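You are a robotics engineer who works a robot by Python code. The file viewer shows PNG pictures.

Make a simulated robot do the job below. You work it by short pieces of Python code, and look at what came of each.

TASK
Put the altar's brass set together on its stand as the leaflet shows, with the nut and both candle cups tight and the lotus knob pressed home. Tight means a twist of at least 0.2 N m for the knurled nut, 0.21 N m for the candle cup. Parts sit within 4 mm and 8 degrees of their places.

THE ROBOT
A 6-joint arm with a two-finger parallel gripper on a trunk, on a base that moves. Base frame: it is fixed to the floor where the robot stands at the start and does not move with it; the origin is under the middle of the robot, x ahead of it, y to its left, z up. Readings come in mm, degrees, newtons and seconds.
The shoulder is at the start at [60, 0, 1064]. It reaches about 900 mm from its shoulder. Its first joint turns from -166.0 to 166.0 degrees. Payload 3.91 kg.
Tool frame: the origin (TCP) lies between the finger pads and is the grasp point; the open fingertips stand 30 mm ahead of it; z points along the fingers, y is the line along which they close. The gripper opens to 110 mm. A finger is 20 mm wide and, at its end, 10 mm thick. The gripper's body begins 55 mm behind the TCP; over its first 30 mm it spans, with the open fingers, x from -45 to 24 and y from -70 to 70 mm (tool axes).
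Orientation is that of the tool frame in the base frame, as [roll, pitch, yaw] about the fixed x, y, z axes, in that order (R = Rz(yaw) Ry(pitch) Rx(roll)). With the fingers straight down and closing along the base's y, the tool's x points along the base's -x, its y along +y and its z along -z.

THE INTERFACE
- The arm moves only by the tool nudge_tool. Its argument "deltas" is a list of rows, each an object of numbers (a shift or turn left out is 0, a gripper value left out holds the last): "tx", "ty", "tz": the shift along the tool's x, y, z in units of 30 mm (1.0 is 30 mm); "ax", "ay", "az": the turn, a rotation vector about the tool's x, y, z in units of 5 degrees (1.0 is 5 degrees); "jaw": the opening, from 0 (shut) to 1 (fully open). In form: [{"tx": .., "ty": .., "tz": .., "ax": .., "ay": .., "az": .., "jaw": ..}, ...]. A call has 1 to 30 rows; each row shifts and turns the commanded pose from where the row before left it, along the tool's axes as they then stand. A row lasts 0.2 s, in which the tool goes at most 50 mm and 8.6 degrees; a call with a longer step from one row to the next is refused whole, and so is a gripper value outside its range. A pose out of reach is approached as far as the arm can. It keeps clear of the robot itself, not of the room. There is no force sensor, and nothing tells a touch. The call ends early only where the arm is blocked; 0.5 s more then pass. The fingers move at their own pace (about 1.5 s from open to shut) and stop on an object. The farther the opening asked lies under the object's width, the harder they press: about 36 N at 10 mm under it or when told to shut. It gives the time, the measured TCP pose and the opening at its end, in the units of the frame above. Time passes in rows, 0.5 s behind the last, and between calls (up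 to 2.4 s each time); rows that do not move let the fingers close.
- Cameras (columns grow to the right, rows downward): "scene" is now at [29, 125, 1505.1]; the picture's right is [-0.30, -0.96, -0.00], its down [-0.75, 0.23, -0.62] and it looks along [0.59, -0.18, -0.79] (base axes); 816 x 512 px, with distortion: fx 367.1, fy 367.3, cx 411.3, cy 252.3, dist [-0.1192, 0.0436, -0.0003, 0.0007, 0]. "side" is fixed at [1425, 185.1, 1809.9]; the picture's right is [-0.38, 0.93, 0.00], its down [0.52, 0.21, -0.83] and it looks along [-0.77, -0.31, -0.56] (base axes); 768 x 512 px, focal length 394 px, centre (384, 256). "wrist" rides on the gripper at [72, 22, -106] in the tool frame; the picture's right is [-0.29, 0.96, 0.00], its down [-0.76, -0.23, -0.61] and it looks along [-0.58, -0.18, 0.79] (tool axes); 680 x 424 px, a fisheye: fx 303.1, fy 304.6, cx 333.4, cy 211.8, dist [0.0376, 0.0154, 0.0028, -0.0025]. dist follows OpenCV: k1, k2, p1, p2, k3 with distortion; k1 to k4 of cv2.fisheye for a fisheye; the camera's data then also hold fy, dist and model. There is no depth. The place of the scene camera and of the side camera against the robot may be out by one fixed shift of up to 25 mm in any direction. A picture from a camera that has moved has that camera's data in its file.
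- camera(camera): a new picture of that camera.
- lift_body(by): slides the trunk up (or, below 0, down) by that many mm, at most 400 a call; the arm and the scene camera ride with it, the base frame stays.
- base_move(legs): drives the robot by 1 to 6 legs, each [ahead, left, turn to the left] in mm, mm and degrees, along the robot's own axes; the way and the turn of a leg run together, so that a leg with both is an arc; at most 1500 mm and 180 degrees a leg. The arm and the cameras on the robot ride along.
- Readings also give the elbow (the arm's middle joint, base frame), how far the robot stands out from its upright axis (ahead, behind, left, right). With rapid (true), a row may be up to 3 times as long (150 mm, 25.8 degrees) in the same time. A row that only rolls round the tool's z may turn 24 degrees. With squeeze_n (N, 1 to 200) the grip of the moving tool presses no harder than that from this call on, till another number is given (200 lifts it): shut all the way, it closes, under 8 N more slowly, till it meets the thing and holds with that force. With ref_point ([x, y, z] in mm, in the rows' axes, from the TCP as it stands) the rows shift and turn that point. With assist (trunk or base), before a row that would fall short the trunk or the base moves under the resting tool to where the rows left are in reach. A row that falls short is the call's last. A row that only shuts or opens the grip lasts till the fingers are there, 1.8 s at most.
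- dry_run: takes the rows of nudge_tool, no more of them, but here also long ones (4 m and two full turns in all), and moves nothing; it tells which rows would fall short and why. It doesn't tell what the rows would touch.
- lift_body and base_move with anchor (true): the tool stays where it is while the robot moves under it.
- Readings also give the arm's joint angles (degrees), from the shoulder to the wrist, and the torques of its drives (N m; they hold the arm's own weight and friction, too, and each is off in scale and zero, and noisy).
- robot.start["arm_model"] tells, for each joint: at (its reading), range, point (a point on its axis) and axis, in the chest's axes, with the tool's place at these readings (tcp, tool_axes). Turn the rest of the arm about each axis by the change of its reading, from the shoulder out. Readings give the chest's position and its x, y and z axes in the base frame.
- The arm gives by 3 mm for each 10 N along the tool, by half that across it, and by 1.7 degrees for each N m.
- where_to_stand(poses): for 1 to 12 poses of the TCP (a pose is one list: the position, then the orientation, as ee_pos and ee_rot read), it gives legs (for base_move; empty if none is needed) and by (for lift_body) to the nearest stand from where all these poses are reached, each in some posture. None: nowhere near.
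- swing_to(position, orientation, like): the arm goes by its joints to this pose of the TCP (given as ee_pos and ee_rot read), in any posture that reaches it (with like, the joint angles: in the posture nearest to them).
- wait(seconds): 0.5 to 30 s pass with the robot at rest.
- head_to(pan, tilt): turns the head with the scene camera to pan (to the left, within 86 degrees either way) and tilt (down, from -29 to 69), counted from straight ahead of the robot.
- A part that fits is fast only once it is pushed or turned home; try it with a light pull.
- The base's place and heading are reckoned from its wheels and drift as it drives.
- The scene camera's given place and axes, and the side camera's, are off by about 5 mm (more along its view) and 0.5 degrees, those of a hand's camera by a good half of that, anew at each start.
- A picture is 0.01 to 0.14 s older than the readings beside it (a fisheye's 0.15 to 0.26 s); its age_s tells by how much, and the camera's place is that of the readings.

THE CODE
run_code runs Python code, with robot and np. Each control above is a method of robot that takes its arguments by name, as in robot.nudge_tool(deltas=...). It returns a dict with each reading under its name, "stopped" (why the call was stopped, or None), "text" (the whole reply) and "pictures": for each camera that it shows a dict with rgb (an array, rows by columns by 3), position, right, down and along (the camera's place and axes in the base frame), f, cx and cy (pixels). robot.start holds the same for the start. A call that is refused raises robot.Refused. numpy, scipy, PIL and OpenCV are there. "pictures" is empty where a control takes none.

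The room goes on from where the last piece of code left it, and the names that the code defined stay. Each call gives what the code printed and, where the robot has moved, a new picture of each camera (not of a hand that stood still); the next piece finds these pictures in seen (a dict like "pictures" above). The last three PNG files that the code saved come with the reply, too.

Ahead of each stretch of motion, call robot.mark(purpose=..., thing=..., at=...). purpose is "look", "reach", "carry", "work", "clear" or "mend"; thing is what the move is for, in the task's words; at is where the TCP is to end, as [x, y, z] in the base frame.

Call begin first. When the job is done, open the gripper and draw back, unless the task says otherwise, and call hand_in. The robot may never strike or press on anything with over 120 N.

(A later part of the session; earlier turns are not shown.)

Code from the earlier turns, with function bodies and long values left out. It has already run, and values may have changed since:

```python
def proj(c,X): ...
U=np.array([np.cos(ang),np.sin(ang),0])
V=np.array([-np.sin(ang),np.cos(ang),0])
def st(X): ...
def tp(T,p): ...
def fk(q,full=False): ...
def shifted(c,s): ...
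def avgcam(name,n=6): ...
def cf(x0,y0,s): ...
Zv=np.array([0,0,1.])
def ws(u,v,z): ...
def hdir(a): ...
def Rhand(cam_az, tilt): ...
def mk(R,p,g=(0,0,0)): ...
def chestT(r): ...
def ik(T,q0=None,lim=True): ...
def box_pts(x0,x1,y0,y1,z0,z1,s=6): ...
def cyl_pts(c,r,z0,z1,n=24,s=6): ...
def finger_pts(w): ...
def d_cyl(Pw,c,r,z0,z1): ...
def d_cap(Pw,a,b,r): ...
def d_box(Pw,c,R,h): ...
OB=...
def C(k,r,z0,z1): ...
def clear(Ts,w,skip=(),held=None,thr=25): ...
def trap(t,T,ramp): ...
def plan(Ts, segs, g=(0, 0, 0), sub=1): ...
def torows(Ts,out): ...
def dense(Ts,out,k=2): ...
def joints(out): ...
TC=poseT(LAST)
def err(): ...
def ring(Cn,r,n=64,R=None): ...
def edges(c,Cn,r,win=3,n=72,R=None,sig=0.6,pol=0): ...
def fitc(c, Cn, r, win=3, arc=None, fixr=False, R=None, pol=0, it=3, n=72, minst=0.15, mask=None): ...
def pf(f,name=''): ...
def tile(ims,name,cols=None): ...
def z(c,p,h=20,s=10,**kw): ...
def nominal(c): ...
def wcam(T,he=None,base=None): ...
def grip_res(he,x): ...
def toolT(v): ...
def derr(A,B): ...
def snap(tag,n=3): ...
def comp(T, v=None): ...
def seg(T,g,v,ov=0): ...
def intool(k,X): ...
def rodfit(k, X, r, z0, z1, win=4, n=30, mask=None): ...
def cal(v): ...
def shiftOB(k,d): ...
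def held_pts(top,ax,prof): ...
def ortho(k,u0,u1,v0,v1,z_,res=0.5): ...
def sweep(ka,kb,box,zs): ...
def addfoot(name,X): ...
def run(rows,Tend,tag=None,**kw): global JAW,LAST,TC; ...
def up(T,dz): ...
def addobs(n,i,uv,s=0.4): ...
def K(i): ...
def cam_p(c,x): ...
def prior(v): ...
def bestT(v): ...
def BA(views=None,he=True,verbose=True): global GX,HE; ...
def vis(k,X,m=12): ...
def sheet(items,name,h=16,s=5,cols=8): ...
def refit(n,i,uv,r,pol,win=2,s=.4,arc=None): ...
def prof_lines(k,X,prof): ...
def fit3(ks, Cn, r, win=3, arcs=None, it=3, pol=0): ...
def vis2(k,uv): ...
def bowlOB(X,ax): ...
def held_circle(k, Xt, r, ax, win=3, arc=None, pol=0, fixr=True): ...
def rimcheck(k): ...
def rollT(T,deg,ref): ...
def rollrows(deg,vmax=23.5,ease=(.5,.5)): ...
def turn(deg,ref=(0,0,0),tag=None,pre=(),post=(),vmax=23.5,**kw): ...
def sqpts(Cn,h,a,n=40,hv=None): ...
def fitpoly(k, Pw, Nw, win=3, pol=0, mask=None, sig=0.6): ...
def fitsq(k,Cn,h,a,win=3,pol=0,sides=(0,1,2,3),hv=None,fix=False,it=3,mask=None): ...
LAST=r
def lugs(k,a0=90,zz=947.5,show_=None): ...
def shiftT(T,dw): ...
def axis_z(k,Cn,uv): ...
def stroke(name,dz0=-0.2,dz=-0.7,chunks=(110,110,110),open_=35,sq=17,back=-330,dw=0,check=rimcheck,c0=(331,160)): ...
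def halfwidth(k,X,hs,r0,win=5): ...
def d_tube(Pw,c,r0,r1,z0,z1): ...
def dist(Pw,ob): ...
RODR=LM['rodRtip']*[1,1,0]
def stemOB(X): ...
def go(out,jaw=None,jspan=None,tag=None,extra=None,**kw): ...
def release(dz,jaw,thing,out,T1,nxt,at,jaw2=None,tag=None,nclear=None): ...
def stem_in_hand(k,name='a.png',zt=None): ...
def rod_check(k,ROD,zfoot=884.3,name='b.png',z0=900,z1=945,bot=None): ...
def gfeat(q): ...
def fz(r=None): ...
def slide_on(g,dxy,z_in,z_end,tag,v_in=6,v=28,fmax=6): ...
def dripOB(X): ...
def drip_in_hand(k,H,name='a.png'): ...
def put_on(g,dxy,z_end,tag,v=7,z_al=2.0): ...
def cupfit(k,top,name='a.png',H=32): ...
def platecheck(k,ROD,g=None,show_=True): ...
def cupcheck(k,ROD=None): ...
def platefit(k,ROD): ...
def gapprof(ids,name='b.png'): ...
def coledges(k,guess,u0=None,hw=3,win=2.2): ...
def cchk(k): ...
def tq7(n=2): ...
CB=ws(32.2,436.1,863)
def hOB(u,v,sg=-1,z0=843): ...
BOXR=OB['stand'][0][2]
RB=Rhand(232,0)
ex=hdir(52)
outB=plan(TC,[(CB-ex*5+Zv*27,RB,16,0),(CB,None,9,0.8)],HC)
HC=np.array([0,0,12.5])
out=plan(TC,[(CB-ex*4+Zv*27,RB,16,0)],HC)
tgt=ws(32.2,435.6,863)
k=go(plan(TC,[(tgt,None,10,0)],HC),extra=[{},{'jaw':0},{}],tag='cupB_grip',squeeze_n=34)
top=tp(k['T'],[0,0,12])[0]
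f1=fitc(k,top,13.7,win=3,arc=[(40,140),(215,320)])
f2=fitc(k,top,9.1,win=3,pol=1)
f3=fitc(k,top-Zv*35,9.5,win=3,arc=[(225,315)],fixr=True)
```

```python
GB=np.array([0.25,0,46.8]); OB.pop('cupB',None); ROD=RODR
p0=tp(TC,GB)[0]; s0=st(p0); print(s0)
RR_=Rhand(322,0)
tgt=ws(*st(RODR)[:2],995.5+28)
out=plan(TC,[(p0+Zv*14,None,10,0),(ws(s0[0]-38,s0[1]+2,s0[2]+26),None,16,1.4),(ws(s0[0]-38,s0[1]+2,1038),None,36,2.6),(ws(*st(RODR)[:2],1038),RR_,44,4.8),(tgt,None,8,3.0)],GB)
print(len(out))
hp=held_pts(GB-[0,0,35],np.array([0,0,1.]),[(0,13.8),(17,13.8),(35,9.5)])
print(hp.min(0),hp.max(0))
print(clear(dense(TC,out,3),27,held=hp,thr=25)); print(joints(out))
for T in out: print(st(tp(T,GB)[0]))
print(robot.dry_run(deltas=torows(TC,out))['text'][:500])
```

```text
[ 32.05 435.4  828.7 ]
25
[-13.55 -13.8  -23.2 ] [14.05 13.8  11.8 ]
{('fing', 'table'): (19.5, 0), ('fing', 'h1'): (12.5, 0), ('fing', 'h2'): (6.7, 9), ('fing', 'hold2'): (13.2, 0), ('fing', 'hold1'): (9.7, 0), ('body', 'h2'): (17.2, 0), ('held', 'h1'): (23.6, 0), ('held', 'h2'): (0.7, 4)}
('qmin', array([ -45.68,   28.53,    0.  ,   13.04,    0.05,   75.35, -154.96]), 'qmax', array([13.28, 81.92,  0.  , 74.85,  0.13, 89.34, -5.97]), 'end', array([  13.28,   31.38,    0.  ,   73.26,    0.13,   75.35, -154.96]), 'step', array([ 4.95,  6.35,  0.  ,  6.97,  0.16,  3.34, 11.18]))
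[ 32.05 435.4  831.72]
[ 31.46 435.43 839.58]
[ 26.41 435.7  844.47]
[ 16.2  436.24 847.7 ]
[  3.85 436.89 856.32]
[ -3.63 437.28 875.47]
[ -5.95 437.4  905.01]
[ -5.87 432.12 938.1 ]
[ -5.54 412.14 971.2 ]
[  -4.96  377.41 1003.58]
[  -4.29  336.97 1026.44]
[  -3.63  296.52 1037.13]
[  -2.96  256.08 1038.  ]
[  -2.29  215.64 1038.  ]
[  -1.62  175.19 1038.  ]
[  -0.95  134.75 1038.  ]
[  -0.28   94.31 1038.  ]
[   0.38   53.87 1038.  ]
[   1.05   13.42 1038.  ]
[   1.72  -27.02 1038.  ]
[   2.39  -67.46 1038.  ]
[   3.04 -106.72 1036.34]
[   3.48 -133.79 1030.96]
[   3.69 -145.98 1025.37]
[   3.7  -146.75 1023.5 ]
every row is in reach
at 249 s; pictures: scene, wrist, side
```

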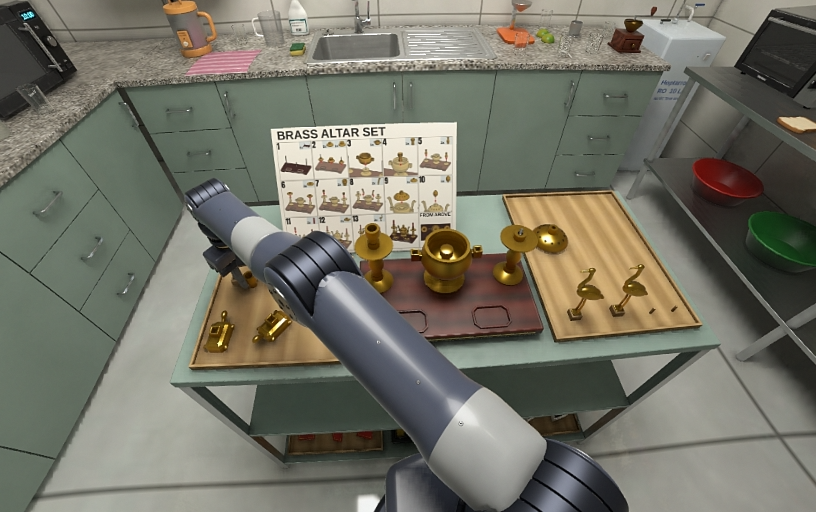

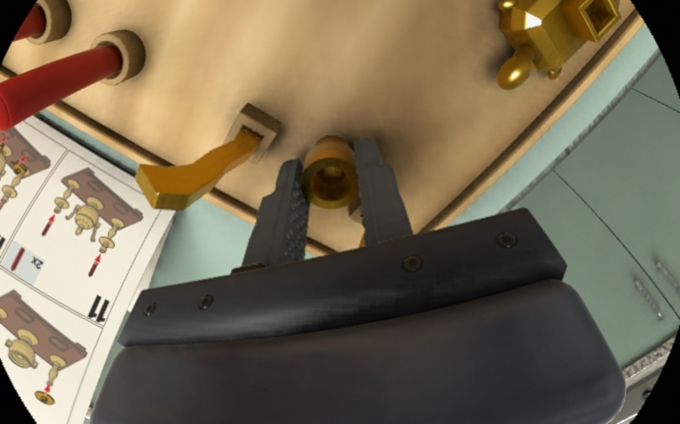

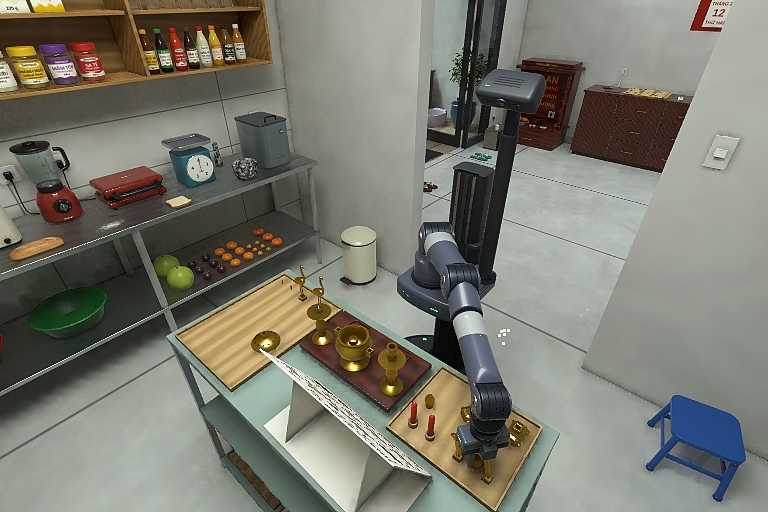

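```python
hp=held_pts(GB-[0,0,35],np.array([0,0,-1.]),[(0,13.8),(8,13.8),(17,13.8),(26,11),(35,9.5)])
out=plan(TC,[(p0+Zv*9,None,8,0),(ws(s0[0]-38,s0[1]+0,s0[2]+22),None,16,1.4),(ws(s0[0]-38,s0[1]+0,1040),None,36,2.4),(ws(*st(RODR)[:2],1040),RR_,44,4.8),(tgt,None,8,3.0)],GB)
c=clear(dense(TC,out,3),27,held=hp,thr=25); print(len(out),c)
assert min(v[0] for kk,v in c.items() if kk[1]!='table')>7
robot.mark(purpose='carry',thing='candle cup',at=(ws(*st(RODR)[:2],984+46.8)).tolist())
k=go(out,tag='cupB_over',extra=[{},{}])
print(fz())
X=ws(*st(RODR)[:2],995.5); f=platefit(k,RODR)
ft=fitc(k,X,2.2,win=2.5,fixr=True); print('tip',st(ft['C']),intool(k,ft['C']))
f1=fitc(k,tp(k['T'],[0.3,0,11.8])[0],13.7,win=3,arc=[(40,140),(215,320)]); print('top',intool(k,f1['C']),f1['r'],f1['uv'])
tile([z(k,proj(k,X)[0],60,7,lines=[ft['line'],f['line']],gamma=.7),z(k,(331,170),60,7,gamma=.7,lines=[f1['line']])],'a.png')
```

```text
26 {('fing', 'table'): (19.5, 0), ('fing', 'h1'): (12.5, 0), ('fing', 'h2'): (7.1, 7), ('fing', 'hold2'): (13.2, 0), ('fing', 'hold1'): (9.7, 0), ('body', 'h2'): (17.1, 0), ('held', 'table'): (2.7, 0), ('held', 'h1'): (22.9, 0), ('held', 'h2'): (15.3, 5), ('held', 'hold2'): (14.9, 0), ('held', 'hold1'): (18.1, 0), ('held', 'cupL'): (20.5, 45)}
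t 254.3 stopped None w 26.8 err ([0.44, -0.17, -0.7], [-0.11, 0.34, 0.2]) q [12.9, 31.6, 0.0, 73.2, -0.2, 75.5, -154.7] tq [0.39, -16.36, -0.13, -7.75, 0.17, 0.05, 0.14] chest [185.6, -84.8, 1063.2]
 view 83 cupB_over cam-cmd ([0.53, 1.6, -0.75], [-0.03, 0.37, 0.22])
-1.0
  plate uv [330.99 120.1 ] r 37.93 mad 0.14 tool [ 0.03 -0.61 96.34]
tip [   2.5  -145.89  995.5 ] [-1.38 -0.04 74.88]
top [ 0.31 -0.23 11.8 ] 13.840131033574025 [330.13 184.41]
at 254 s; pictures: scene, wrist, side, a.png
```

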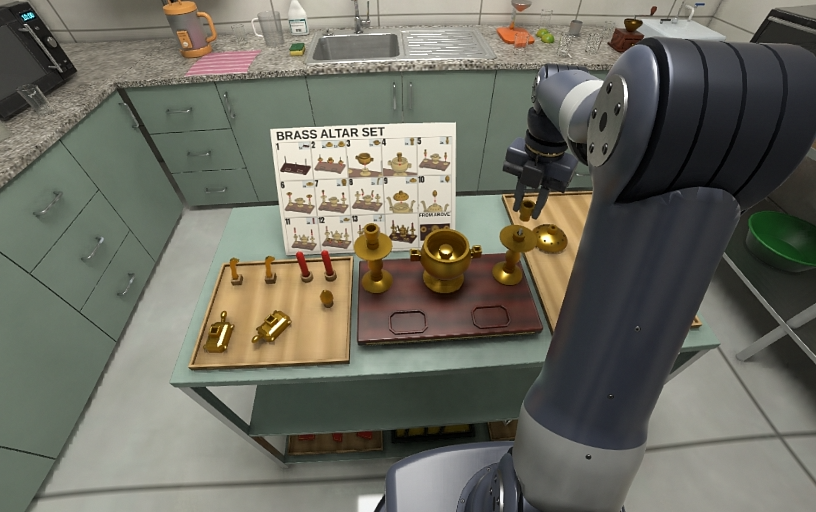

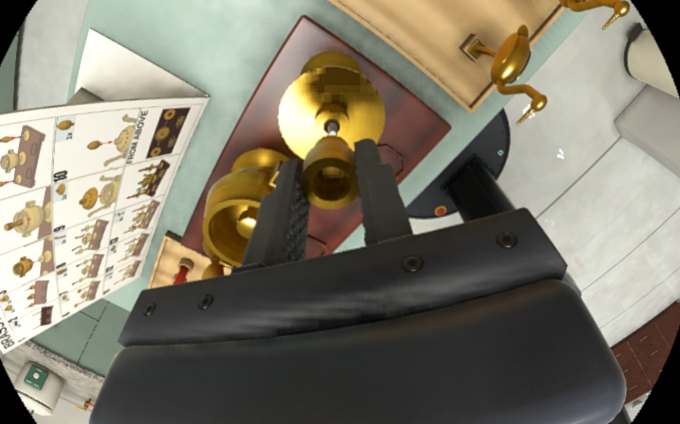

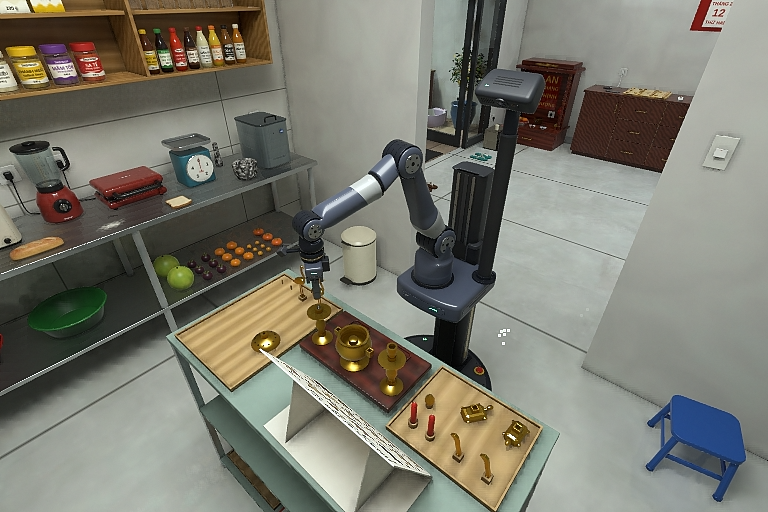

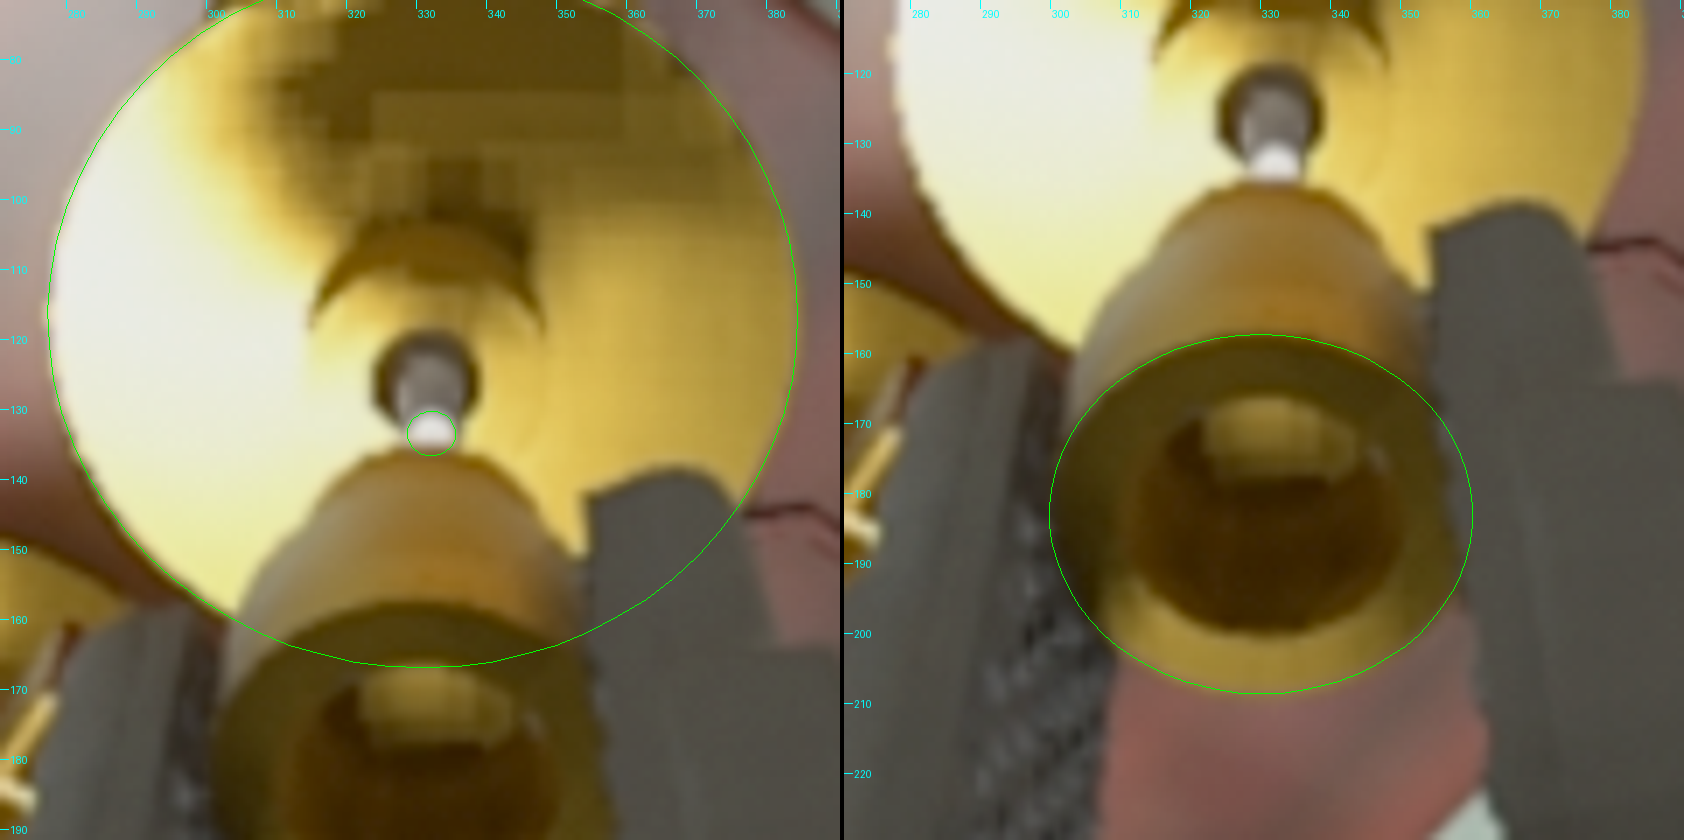

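```python
p=tp(TC,GB)[0]+TC[:3,:3]@np.array([-1.1,0,0]); p0=p*[1,1,0]
go(plan(TC,[(p0+Zv*997.5,None,16,0),(p0+Zv*990.0,None,4,1.6)],GB),extra=[]); print('Fz',fz())
if fz()<6:
    k=go(plan(TC,[(p0+Zv*985.3,None,3,0)],GB),tag='cupB_press',extra=[{}]); print('Fz',fz())
    f=platefit(k,RODR)
    f1=fitc(k,tp(k['T'],[0.3,0,11.8])[0],13.7,win=3,arc=[(40,140),(215,320)]); print('top',intool(k,f1['C']),f1['r'],f1['uv'])
    tile([z(k,(331,150),75,6,lines=[f['line'],f1['line']],gamma=.7)],'a.png')
```

```text
t 255.8 stopped None w 26.8 err ([-1.09, 0.06, -2.8], [-0.16, 0.12, 0.2]) q [12.7, 33.3, 0.0, 76.8, -0.3, 69.8, -154.5] tq [-0.03, -15.86, -0.04, -8.0, 0.67, -0.21, 0.04] chest [185.3, -85.0, 1063.2]
Fz 0.5
t 256.9 stopped None w 26.8 err ([-0.27, -0.84, 0.9], [-0.28, -0.03, 0.2]) q [12.7, 33.4, 0.0, 77.1, -0.3, 69.4, -154.5] tq [-1.22, -14.49, 0.02, -6.61, 0.95, -0.37, 0.09] chest [186.1, -85.6, 1062.2]
 view 84 cupB_press cam-cmd ([-0.53, 2.26, 2.1], [-0.27, -0.02, 0.2])
Fz 3.4
  plate uv [329.87 139.18] r 37.50 mad 0.11 tool [ 0.94 -0.73 61.41]
top [ 0.52 -0.2  11.8 ] 13.752011271042143 [330.07 184.  ]
at 257 s; pictures: scene, wrist, side, a.png
```

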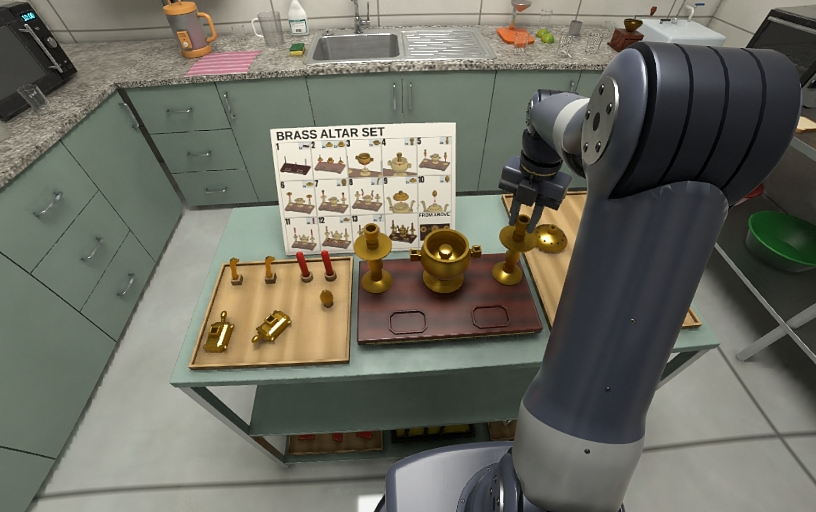

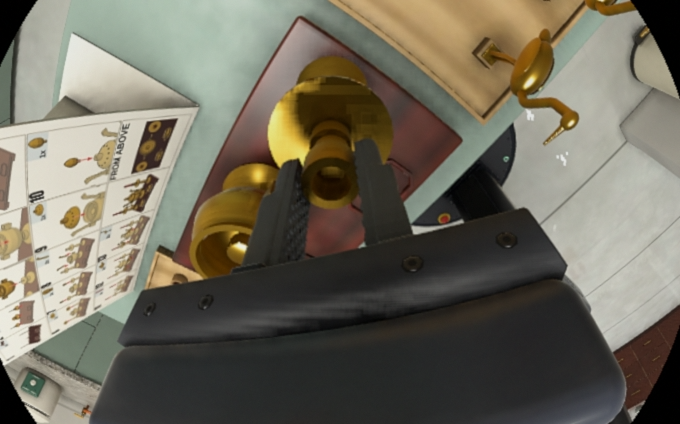

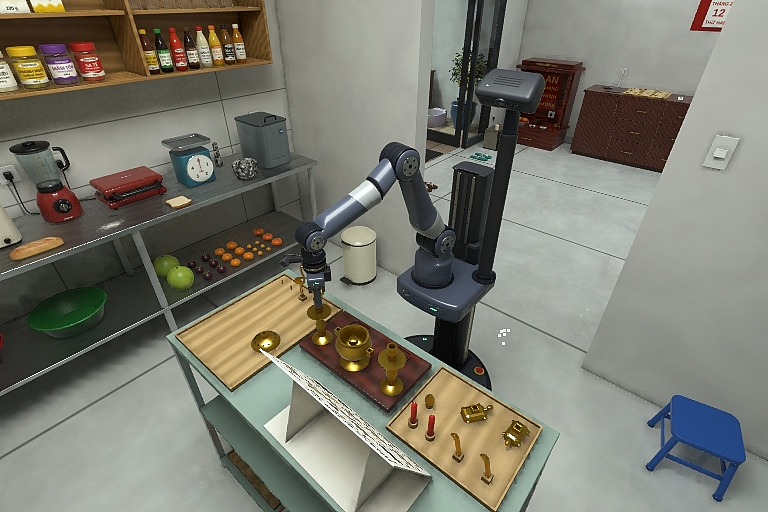

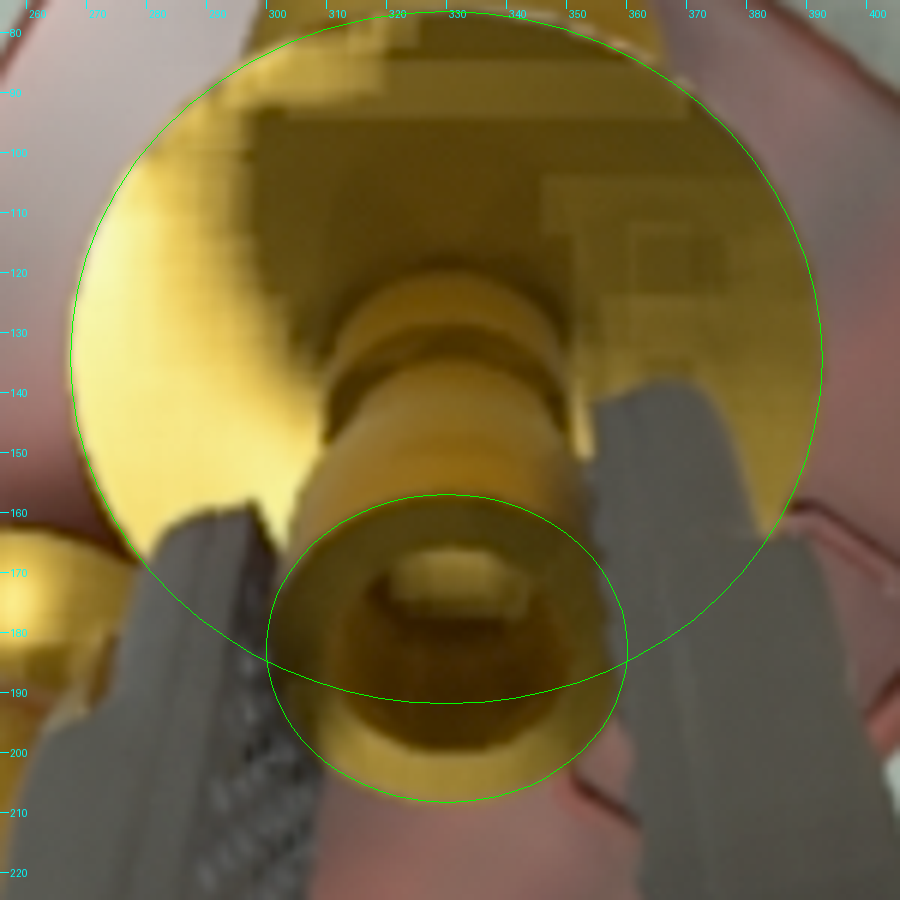

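```python
robot.mark(purpose='work',thing='candle cup',at=(ws(*st(RODR)[:2],984+46.8)).tolist())
def cchk(k):
    f=platefit(k,ROD); d=f['uv'][1]-141.63; u0=f['uv'][0]
    e=coledges(k,[(123.0+d,1),(131.8+d,-1),(136.6+d*.8,1),(160.0+d*.8,-1)],u0,win=2.2)
    print('  edges',e.round(2),'gap %.2f top-hub %.2f'%(e[2]-e[1],e[3]-e[1]),'Fz',fz(),'J7',LAST['joint torques'][6])
cchk(k)
T1=shiftT(TC,-Zv*1.5-V*0.8+U*0.3)
ref=np.array([0.4,-0.1,0])
k=run(torows(TC,[T1])+rollrows(318)+[{},{}],rollT(T1,318,(0,0,0)),'cupB_s1'); cchk(k)
ks=stroke('cupB2',dz0=1.8,dz=-1.2,chunks=(328,),open_=36,sq=17,back=-328,dw=-V*0.2,check=cchk,c0=(331,160))
```

```text
plate uv [329.87 139.18] r 37.50 mad 0.11 tool [ 0.94 -0.73 61.41]
  edges [120.02 128.73 134.72 157.1 ] gap 5.99 top-hub 28.36 Fz 3.4 J7 0.09
t 260.6 stopped None w 26.8 err ([-0.63, -0.16, 0.9], [-0.0, 0.0, 0.5]) q [12.9, 33.7, 0.0, 76.9, -0.2, 69.6, 163.0] tq [-0.13, -12.42, -0.01, -5.58, 0.49, -0.7, 0.13] chest [186.0, -85.3, 1062.2]
 view 85 cupB_s1 cam-cmd ([-0.03, 0.83, 2.83], [-0.09, 0.2, 0.41])
  plate uv [330.18 138.67] r 37.28 mad 0.09 tool [ 1.36 -0.4  61.02]
  edges [119.93 128.76 134.48 157.33] gap 5.72 top-hub 28.58 Fz 7.9 J7 0.13
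t 266.3 stopped None w 27.5 err ([-1.55, 0.58, -0.3], [-0.27, -0.08, 0.2]) q [12.8, 33.4, 0.0, 77.3, -0.2, 69.1, -164.6] tq [-1.57, -17.03, -0.09, -6.65, 0.88, 0.14, 0.13] chest [186.9, -86.5, 1063.3]
 view 86 cupB2_regrip cam-cmd ([-0.24, 2.04, 0.42], [-0.17, 0.08, 0.23])
  plate uv [329.67 139.77] r 37.86 mad 0.11 tool [ 1.41 -0.68 59.48]
  edges [120.81 129.17 135.   157.47] gap 5.83 top-hub 28.31 Fz -1.9 J7 0.13
t 270.0 stopped None w 27.5 err ([-0.54, -0.25, -1.1], [-0.11, 0.09, 0.0]) q [12.9, 33.6, 0.0, 77.2, -0.1, 69.2, 163.6] tq [-1.98, -15.42, 0.12, -6.41, 1.3, -0.11, 0.13] chest [186.5, -86.6, 1063.4]
 view 87 cupB2_t cam-cmd ([-0.53, 1.89, 0.6], [0.03, 0.23, 0.02])
  plate uv [330.18 139.62] r 37.63 mad 0.06 tool [ 1.55 -0.32 59.16]
  edges [120.95 129.62 134.9  157.86] gap 5.29 top-hub 28.24 Fz 1.5 J7 0.13
at 270 s; pictures: scene, wrist, side, a.png
```

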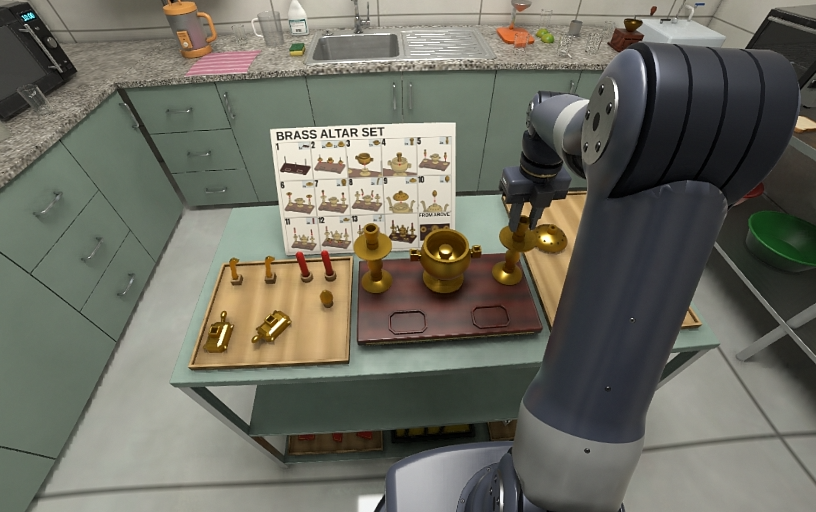

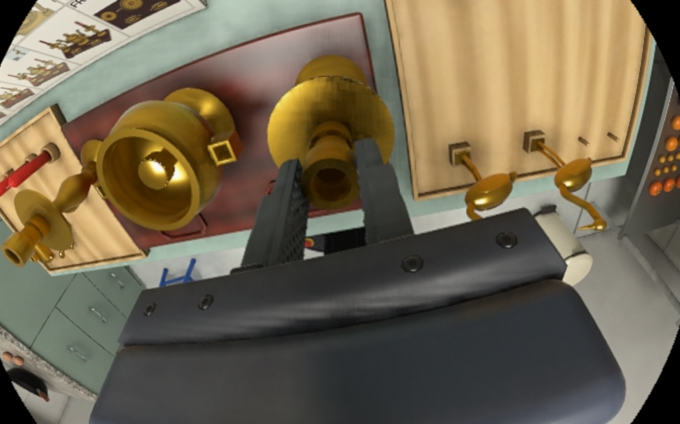

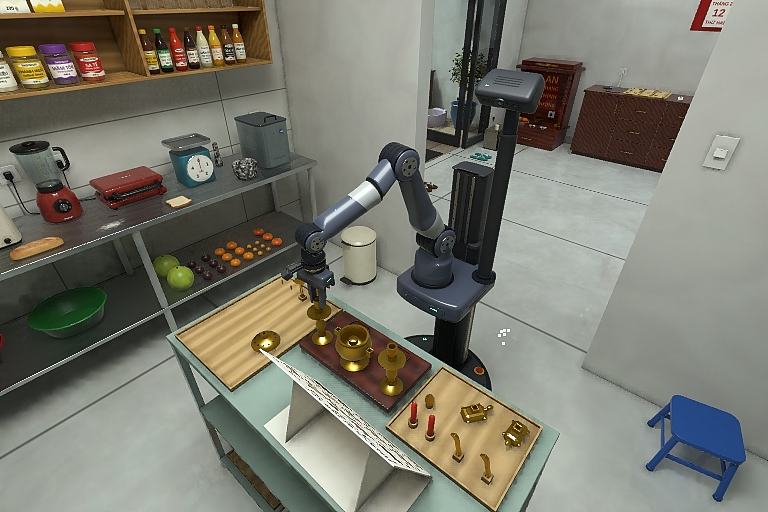

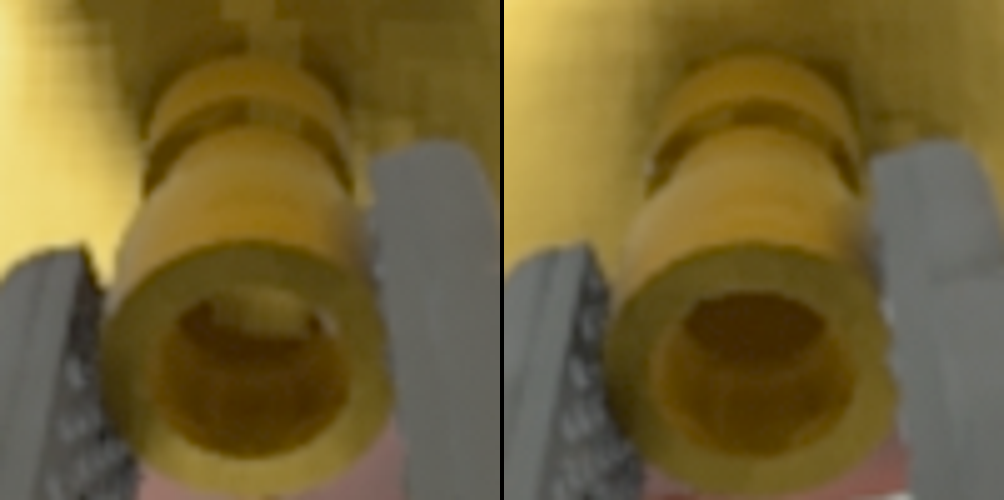

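```python
ks=stroke('cupB3',dz0=0.3,dz=-1.0,chunks=(328,),open_=36,sq=17,back=-328,dw=-V*0.9+U*0.7,check=cchk,c0=(331,160))
if abs(LAST['joint torques'][6]-0.11)<0.13:
    ks=stroke('cupB4',dz0=0.2,dz=-1.0,chunks=(328,),open_=36,sq=17,back=-328,dw=0,check=cchk,c0=(331,160))
```

```text
t 275.1 stopped None w 27.7 err ([-0.64, 1.38, -1.3], [-0.18, -0.13, 0.2]) q [12.9, 33.7, 0.0, 77.2, -0.1, 69.0, -164.7] tq [0.25, -16.57, 0.08, -6.94, 0.35, 0.09, 0.14] chest [186.9, -86.4, 1063.3]
 view 88 cupB3_regrip cam-cmd ([-0.68, 2.9, -0.47], [-0.05, -0.02, 0.17])
  plate uv [330.34 142.37] r 37.81 mad 0.10 tool [ 0.17 -0.65 58.38]
  edges [123.35 132.07 137.41 160.24] gap 5.34 top-hub 28.18 Fz -0.8 J7 0.14
t 278.8 stopped None w 27.7 err ([-0.01, 0.74, -1.5], [0.29, 0.22, 0.1]) q [13.0, 34.0, 0.0, 76.8, 0.1, 69.4, 163.3] tq [0.09, -16.32, 0.01, -8.2, 0.47, -0.48, 0.13] chest [186.6, -86.2, 1063.4]
 view 89 cupB3_t cam-cmd ([1.02, 3.84, 0.16], [0.14, 0.4, 0.0])
  plate uv [330.95 141.9 ] r 37.68 mad 0.07 tool [ 0.49 -0.17 58.04]
  edges [123.25 132.31 136.94 160.43] gap 4.63 top-hub 28.12 Fz -0.1 J7 0.13
t 284.2 stopped None w 27.1 err ([-0.39, 0.93, -1.5], [-0.35, 0.19, 0.2]) q [12.8, 33.8, 0.0, 77.0, -0.3, 69.2, -164.7] tq [0.07, -16.33, -0.09, -8.23, 0.6, -0.42, 0.07] chest [186.6, -86.3, 1063.3]
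 view 90 cupB4_regrip cam-cmd ([-0.24, 3.32, -0.18], [-0.16, 0.28, 0.38])
  plate uv [329.94 142.  ] r 37.74 mad 0.07 tool [ 0.68 -0.73 57.89]
  edges [123.15 131.65 136.25 159.06] gap 4.60 top-hub 27.42 Fz -0.2 J7 0.07
t 287.9 stopped None w 27.1 err ([-0.57, 2.13, -0.4], [-0.01, 0.2, -0.0]) q [12.9, 33.9, 0.0, 77.1, 0.0, 69.1, 163.3] tq [0.33, -16.69, 0.02, -7.83, 0.59, -0.57, 0.12] chest [186.7, -86.3, 1063.3]
 view 91 cupB4_t cam-cmd ([-0.46, 2.73, -0.16], [-0.0, 0.34, 0.11])
  plate uv [330.57 141.59] r 37.67 mad 0.11 tool [ 1.   -0.23 57.45]
  edges [123.14 131.99 136.26 159.94] gap 4.27 top-hub 27.95 Fz -1.0 J7 0.12
at 288 s; pictures: scene, wrist, side, a.png
```

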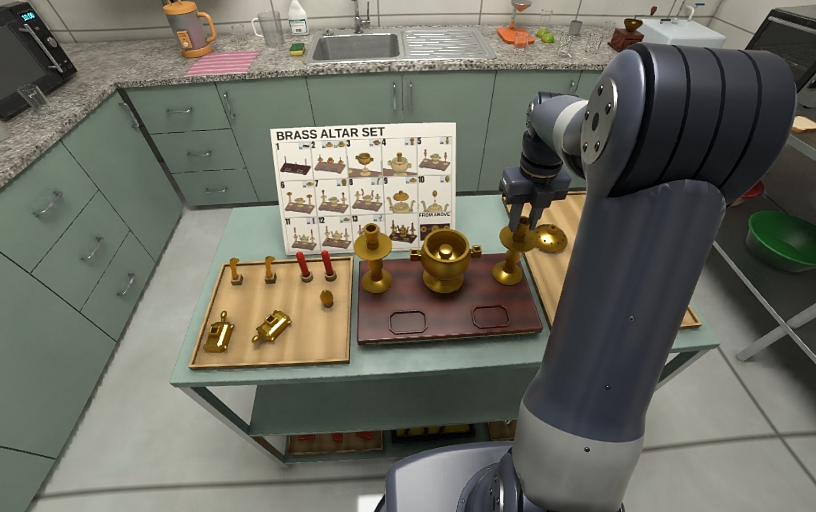

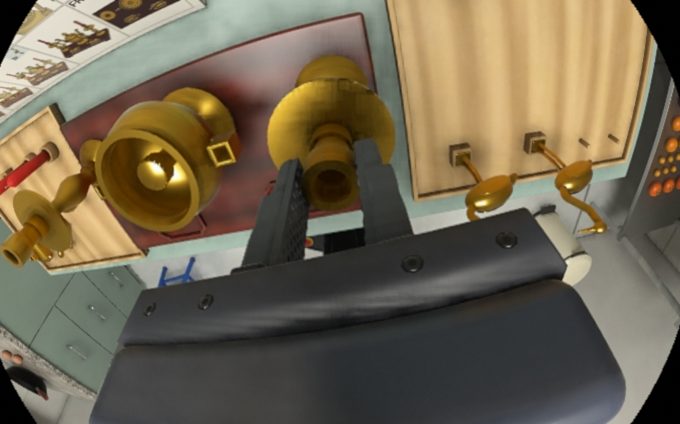

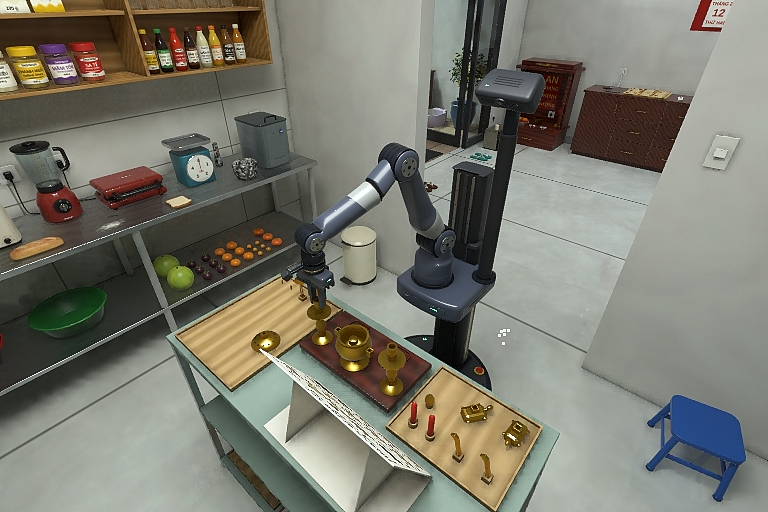

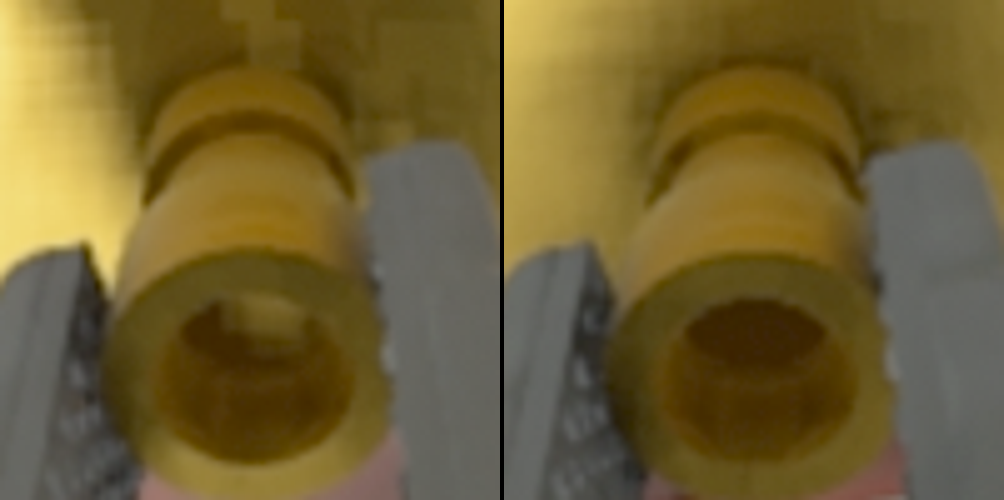

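```python
T1=up(TC,0.0)
k=run([{'jaw':36/110}]+rollrows(-328)+[{},{'jaw':0}],rollT(T1,-328,(0,0,0)),'cupB5_regrip',squeeze_n=200); cchk(k)
T1=up(TC,-0.5)
run(torows(TC,[T1])+rollrows(130),rollT(T1,130,(0,0,0)))
tot=130
while LAST['joint torques'][6]<0.40 and tot<300:
    a=32 if LAST['joint torques'][6]<0.22 else 18
    turn(a,vmax=9 if a>20 else 6); tot+=a
print('total',tot)
k=snap('cupB_tight'); cchk(k)
```

```text
t 292.3 stopped None w 27.1 err ([-1.49, 1.41, -0.9], [0.04, -0.14, 0.5]) q [13.0, 33.8, 0.0, 77.2, 0.1, 68.9, -165.2] tq [0.05, -16.11, 0.06, -7.05, 0.29, -0.17, 0.16] chest [186.8, -86.3, 1063.3]
 view 92 cupB5_regrip cam-cmd ([-0.25, 2.39, -0.45], [0.2, -0.04, 0.45])
  plate uv [330.53 143.06] r 37.64 mad 0.12 tool [ 0.13 -0.53 57.4 ]
  edges [123.81 132.67 136.55 159.9 ] gap 3.87 top-hub 27.23 Fz 0.2 J7 0.16
t 294.3 stopped None w 27.3 err ([-1.99, 1.67, -0.7], [-0.11, 0.28, 0.4]) q [12.8, 33.9, 0.0, 77.1, -0.3, 69.1, -34.6] tq [-1.07, -14.94, 0.14, -7.23, 0.92, -0.32, 0.23] chest [186.5, -86.4, 1063.3]
t 295.4 stopped None w 27.2 err ([-1.49, 0.78, -1.0], [-0.32, 0.28, 0.8]) q [12.8, 34.0, 0.0, 76.9, -0.3, 69.2, -17.1] tq [0.58, -14.98, 0.16, -6.72, 0.51, 0.0, 0.24] chest [186.8, -86.3, 1063.4]
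t 296.4 stopped None w 26.8 err ([-1.28, 0.43, -1.0], [-0.46, -0.2, 0.8]) q [12.8, 33.9, 0.0, 77.2, -0.3, 68.8, 0.9] tq [0.33, -15.02, 0.06, -5.96, 0.58, 0.29, 0.36] chest [186.8, -86.3, 1063.4]
t 297.4 stopped None w 26.8 err ([-1.53, 0.24, -1.0], [-0.36, -0.01, 1.1]) q [12.8, 33.9, 0.0, 77.1, -0.3, 68.9, 18.7] tq [-0.69, -14.81, -0.02, -6.04, 1.05, 0.39, 0.35] chest [186.6, -86.5, 1063.4]
t 298.4 stopped None w 26.8 err ([0.34, 0.64, 0.1], [-0.14, 0.01, 0.9]) q [12.9, 33.9, 0.0, 77.1, -0.2, 69.0, 36.6] tq [-0.34, -14.47, -0.09, -6.07, 1.05, 0.37, 0.43] chest [186.7, -86.5, 1063.4]
total 202
 view 93 cupB_tight cam-cmd ([0.04, 2.72, 0.7], [-0.26, 0.02, 0.88])
  plate uv [332.4  141.02] r 37.64 mad 0.13 tool [ 1.06  0.9  57.4 ]
  edges [123.55 131.74 135.01 157.9 ] gap 3.27 top-hub 26.16 Fz 3.7 J7 0.43
at 298 s; pictures: scene, wrist, side
```

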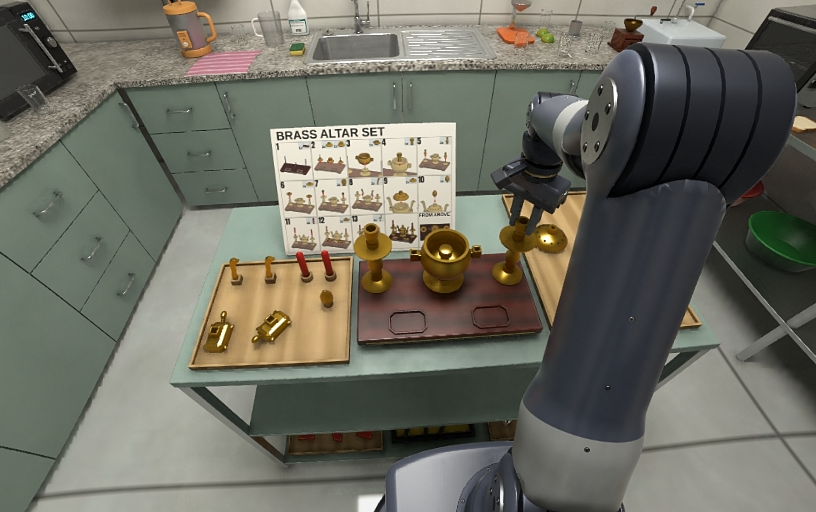

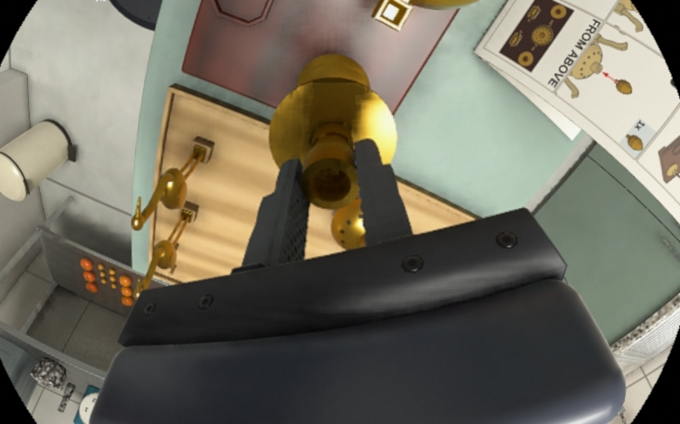

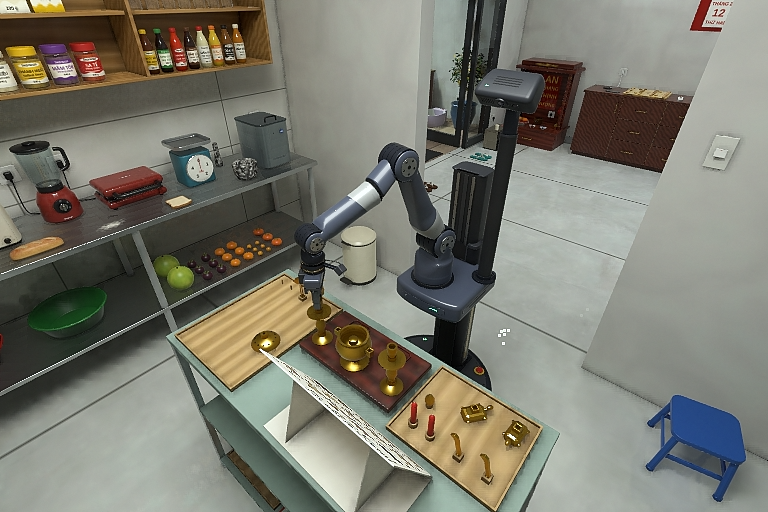

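```python
turn(18,vmax=6)
r=robot.wait(seconds=0.5); print(r['time_s'],r['width'],r['joint angles'][6],r['joint torques'][6],r['ee_rot'])
```

```text
t 299.5 stopped None w 26.8 err ([0.03, 0.96, 0.1], [-0.26, 0.11, 0.9]) q [12.8, 33.9, 0.0, 77.1, -0.4, 69.0, 54.8] tq [-1.16, -14.84, 0.08, -6.84, 1.06, -0.18, 0.51] chest [186.5, -86.4, 1063.4]
300.0 26.8 55.1 0.36 [-179.8, 0.2, 94.6]
at 300 s; pictures: scene, wrist, side
```

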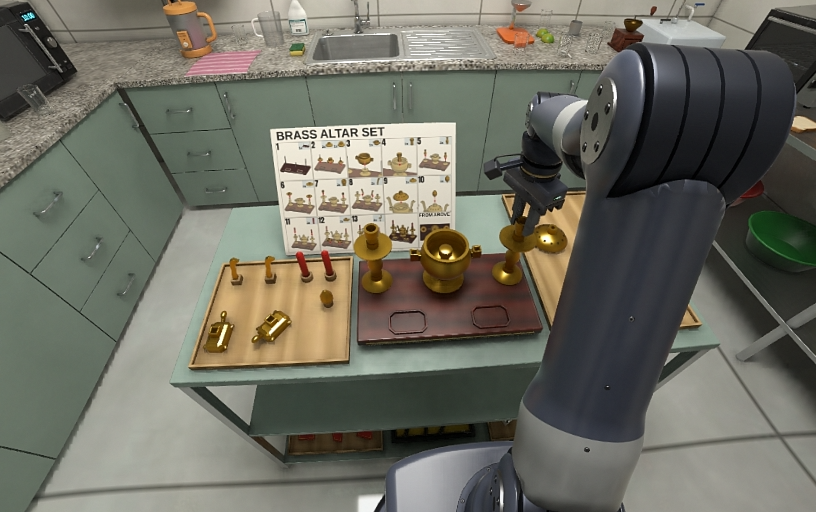

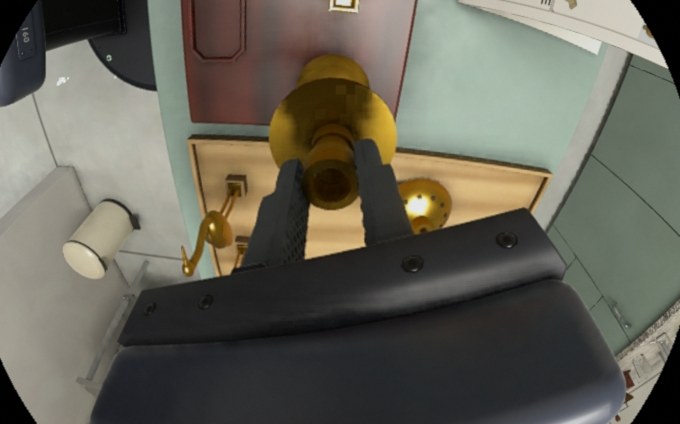

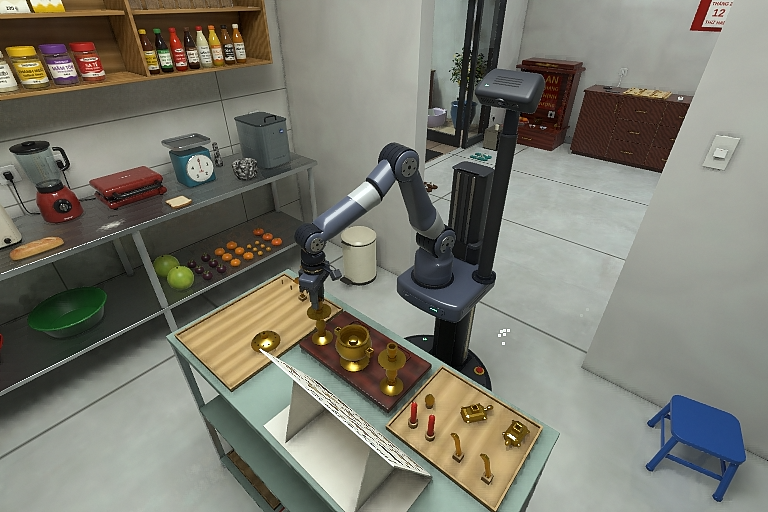

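```python
OB['cupR']=[('cyl',RODR*[1,1,0],13.8,984,1019.5)]
tile([z(K(82),(205,160),80,6,gamma=.7),z(K(81),(232,138),65,7,gamma=.7)],'a.png')
tile([z(K(82),(252,132),32,14,gamma=.7),z(K(81),(264,123),28,16,gamma=.7),z(K(80),(360,215),28,16,gamma=.7),z(K(23),(122,176),28,16,gamma=.7)],'b.png',2)
```

```text
at 300 s; pictures: a.png, b.png
```

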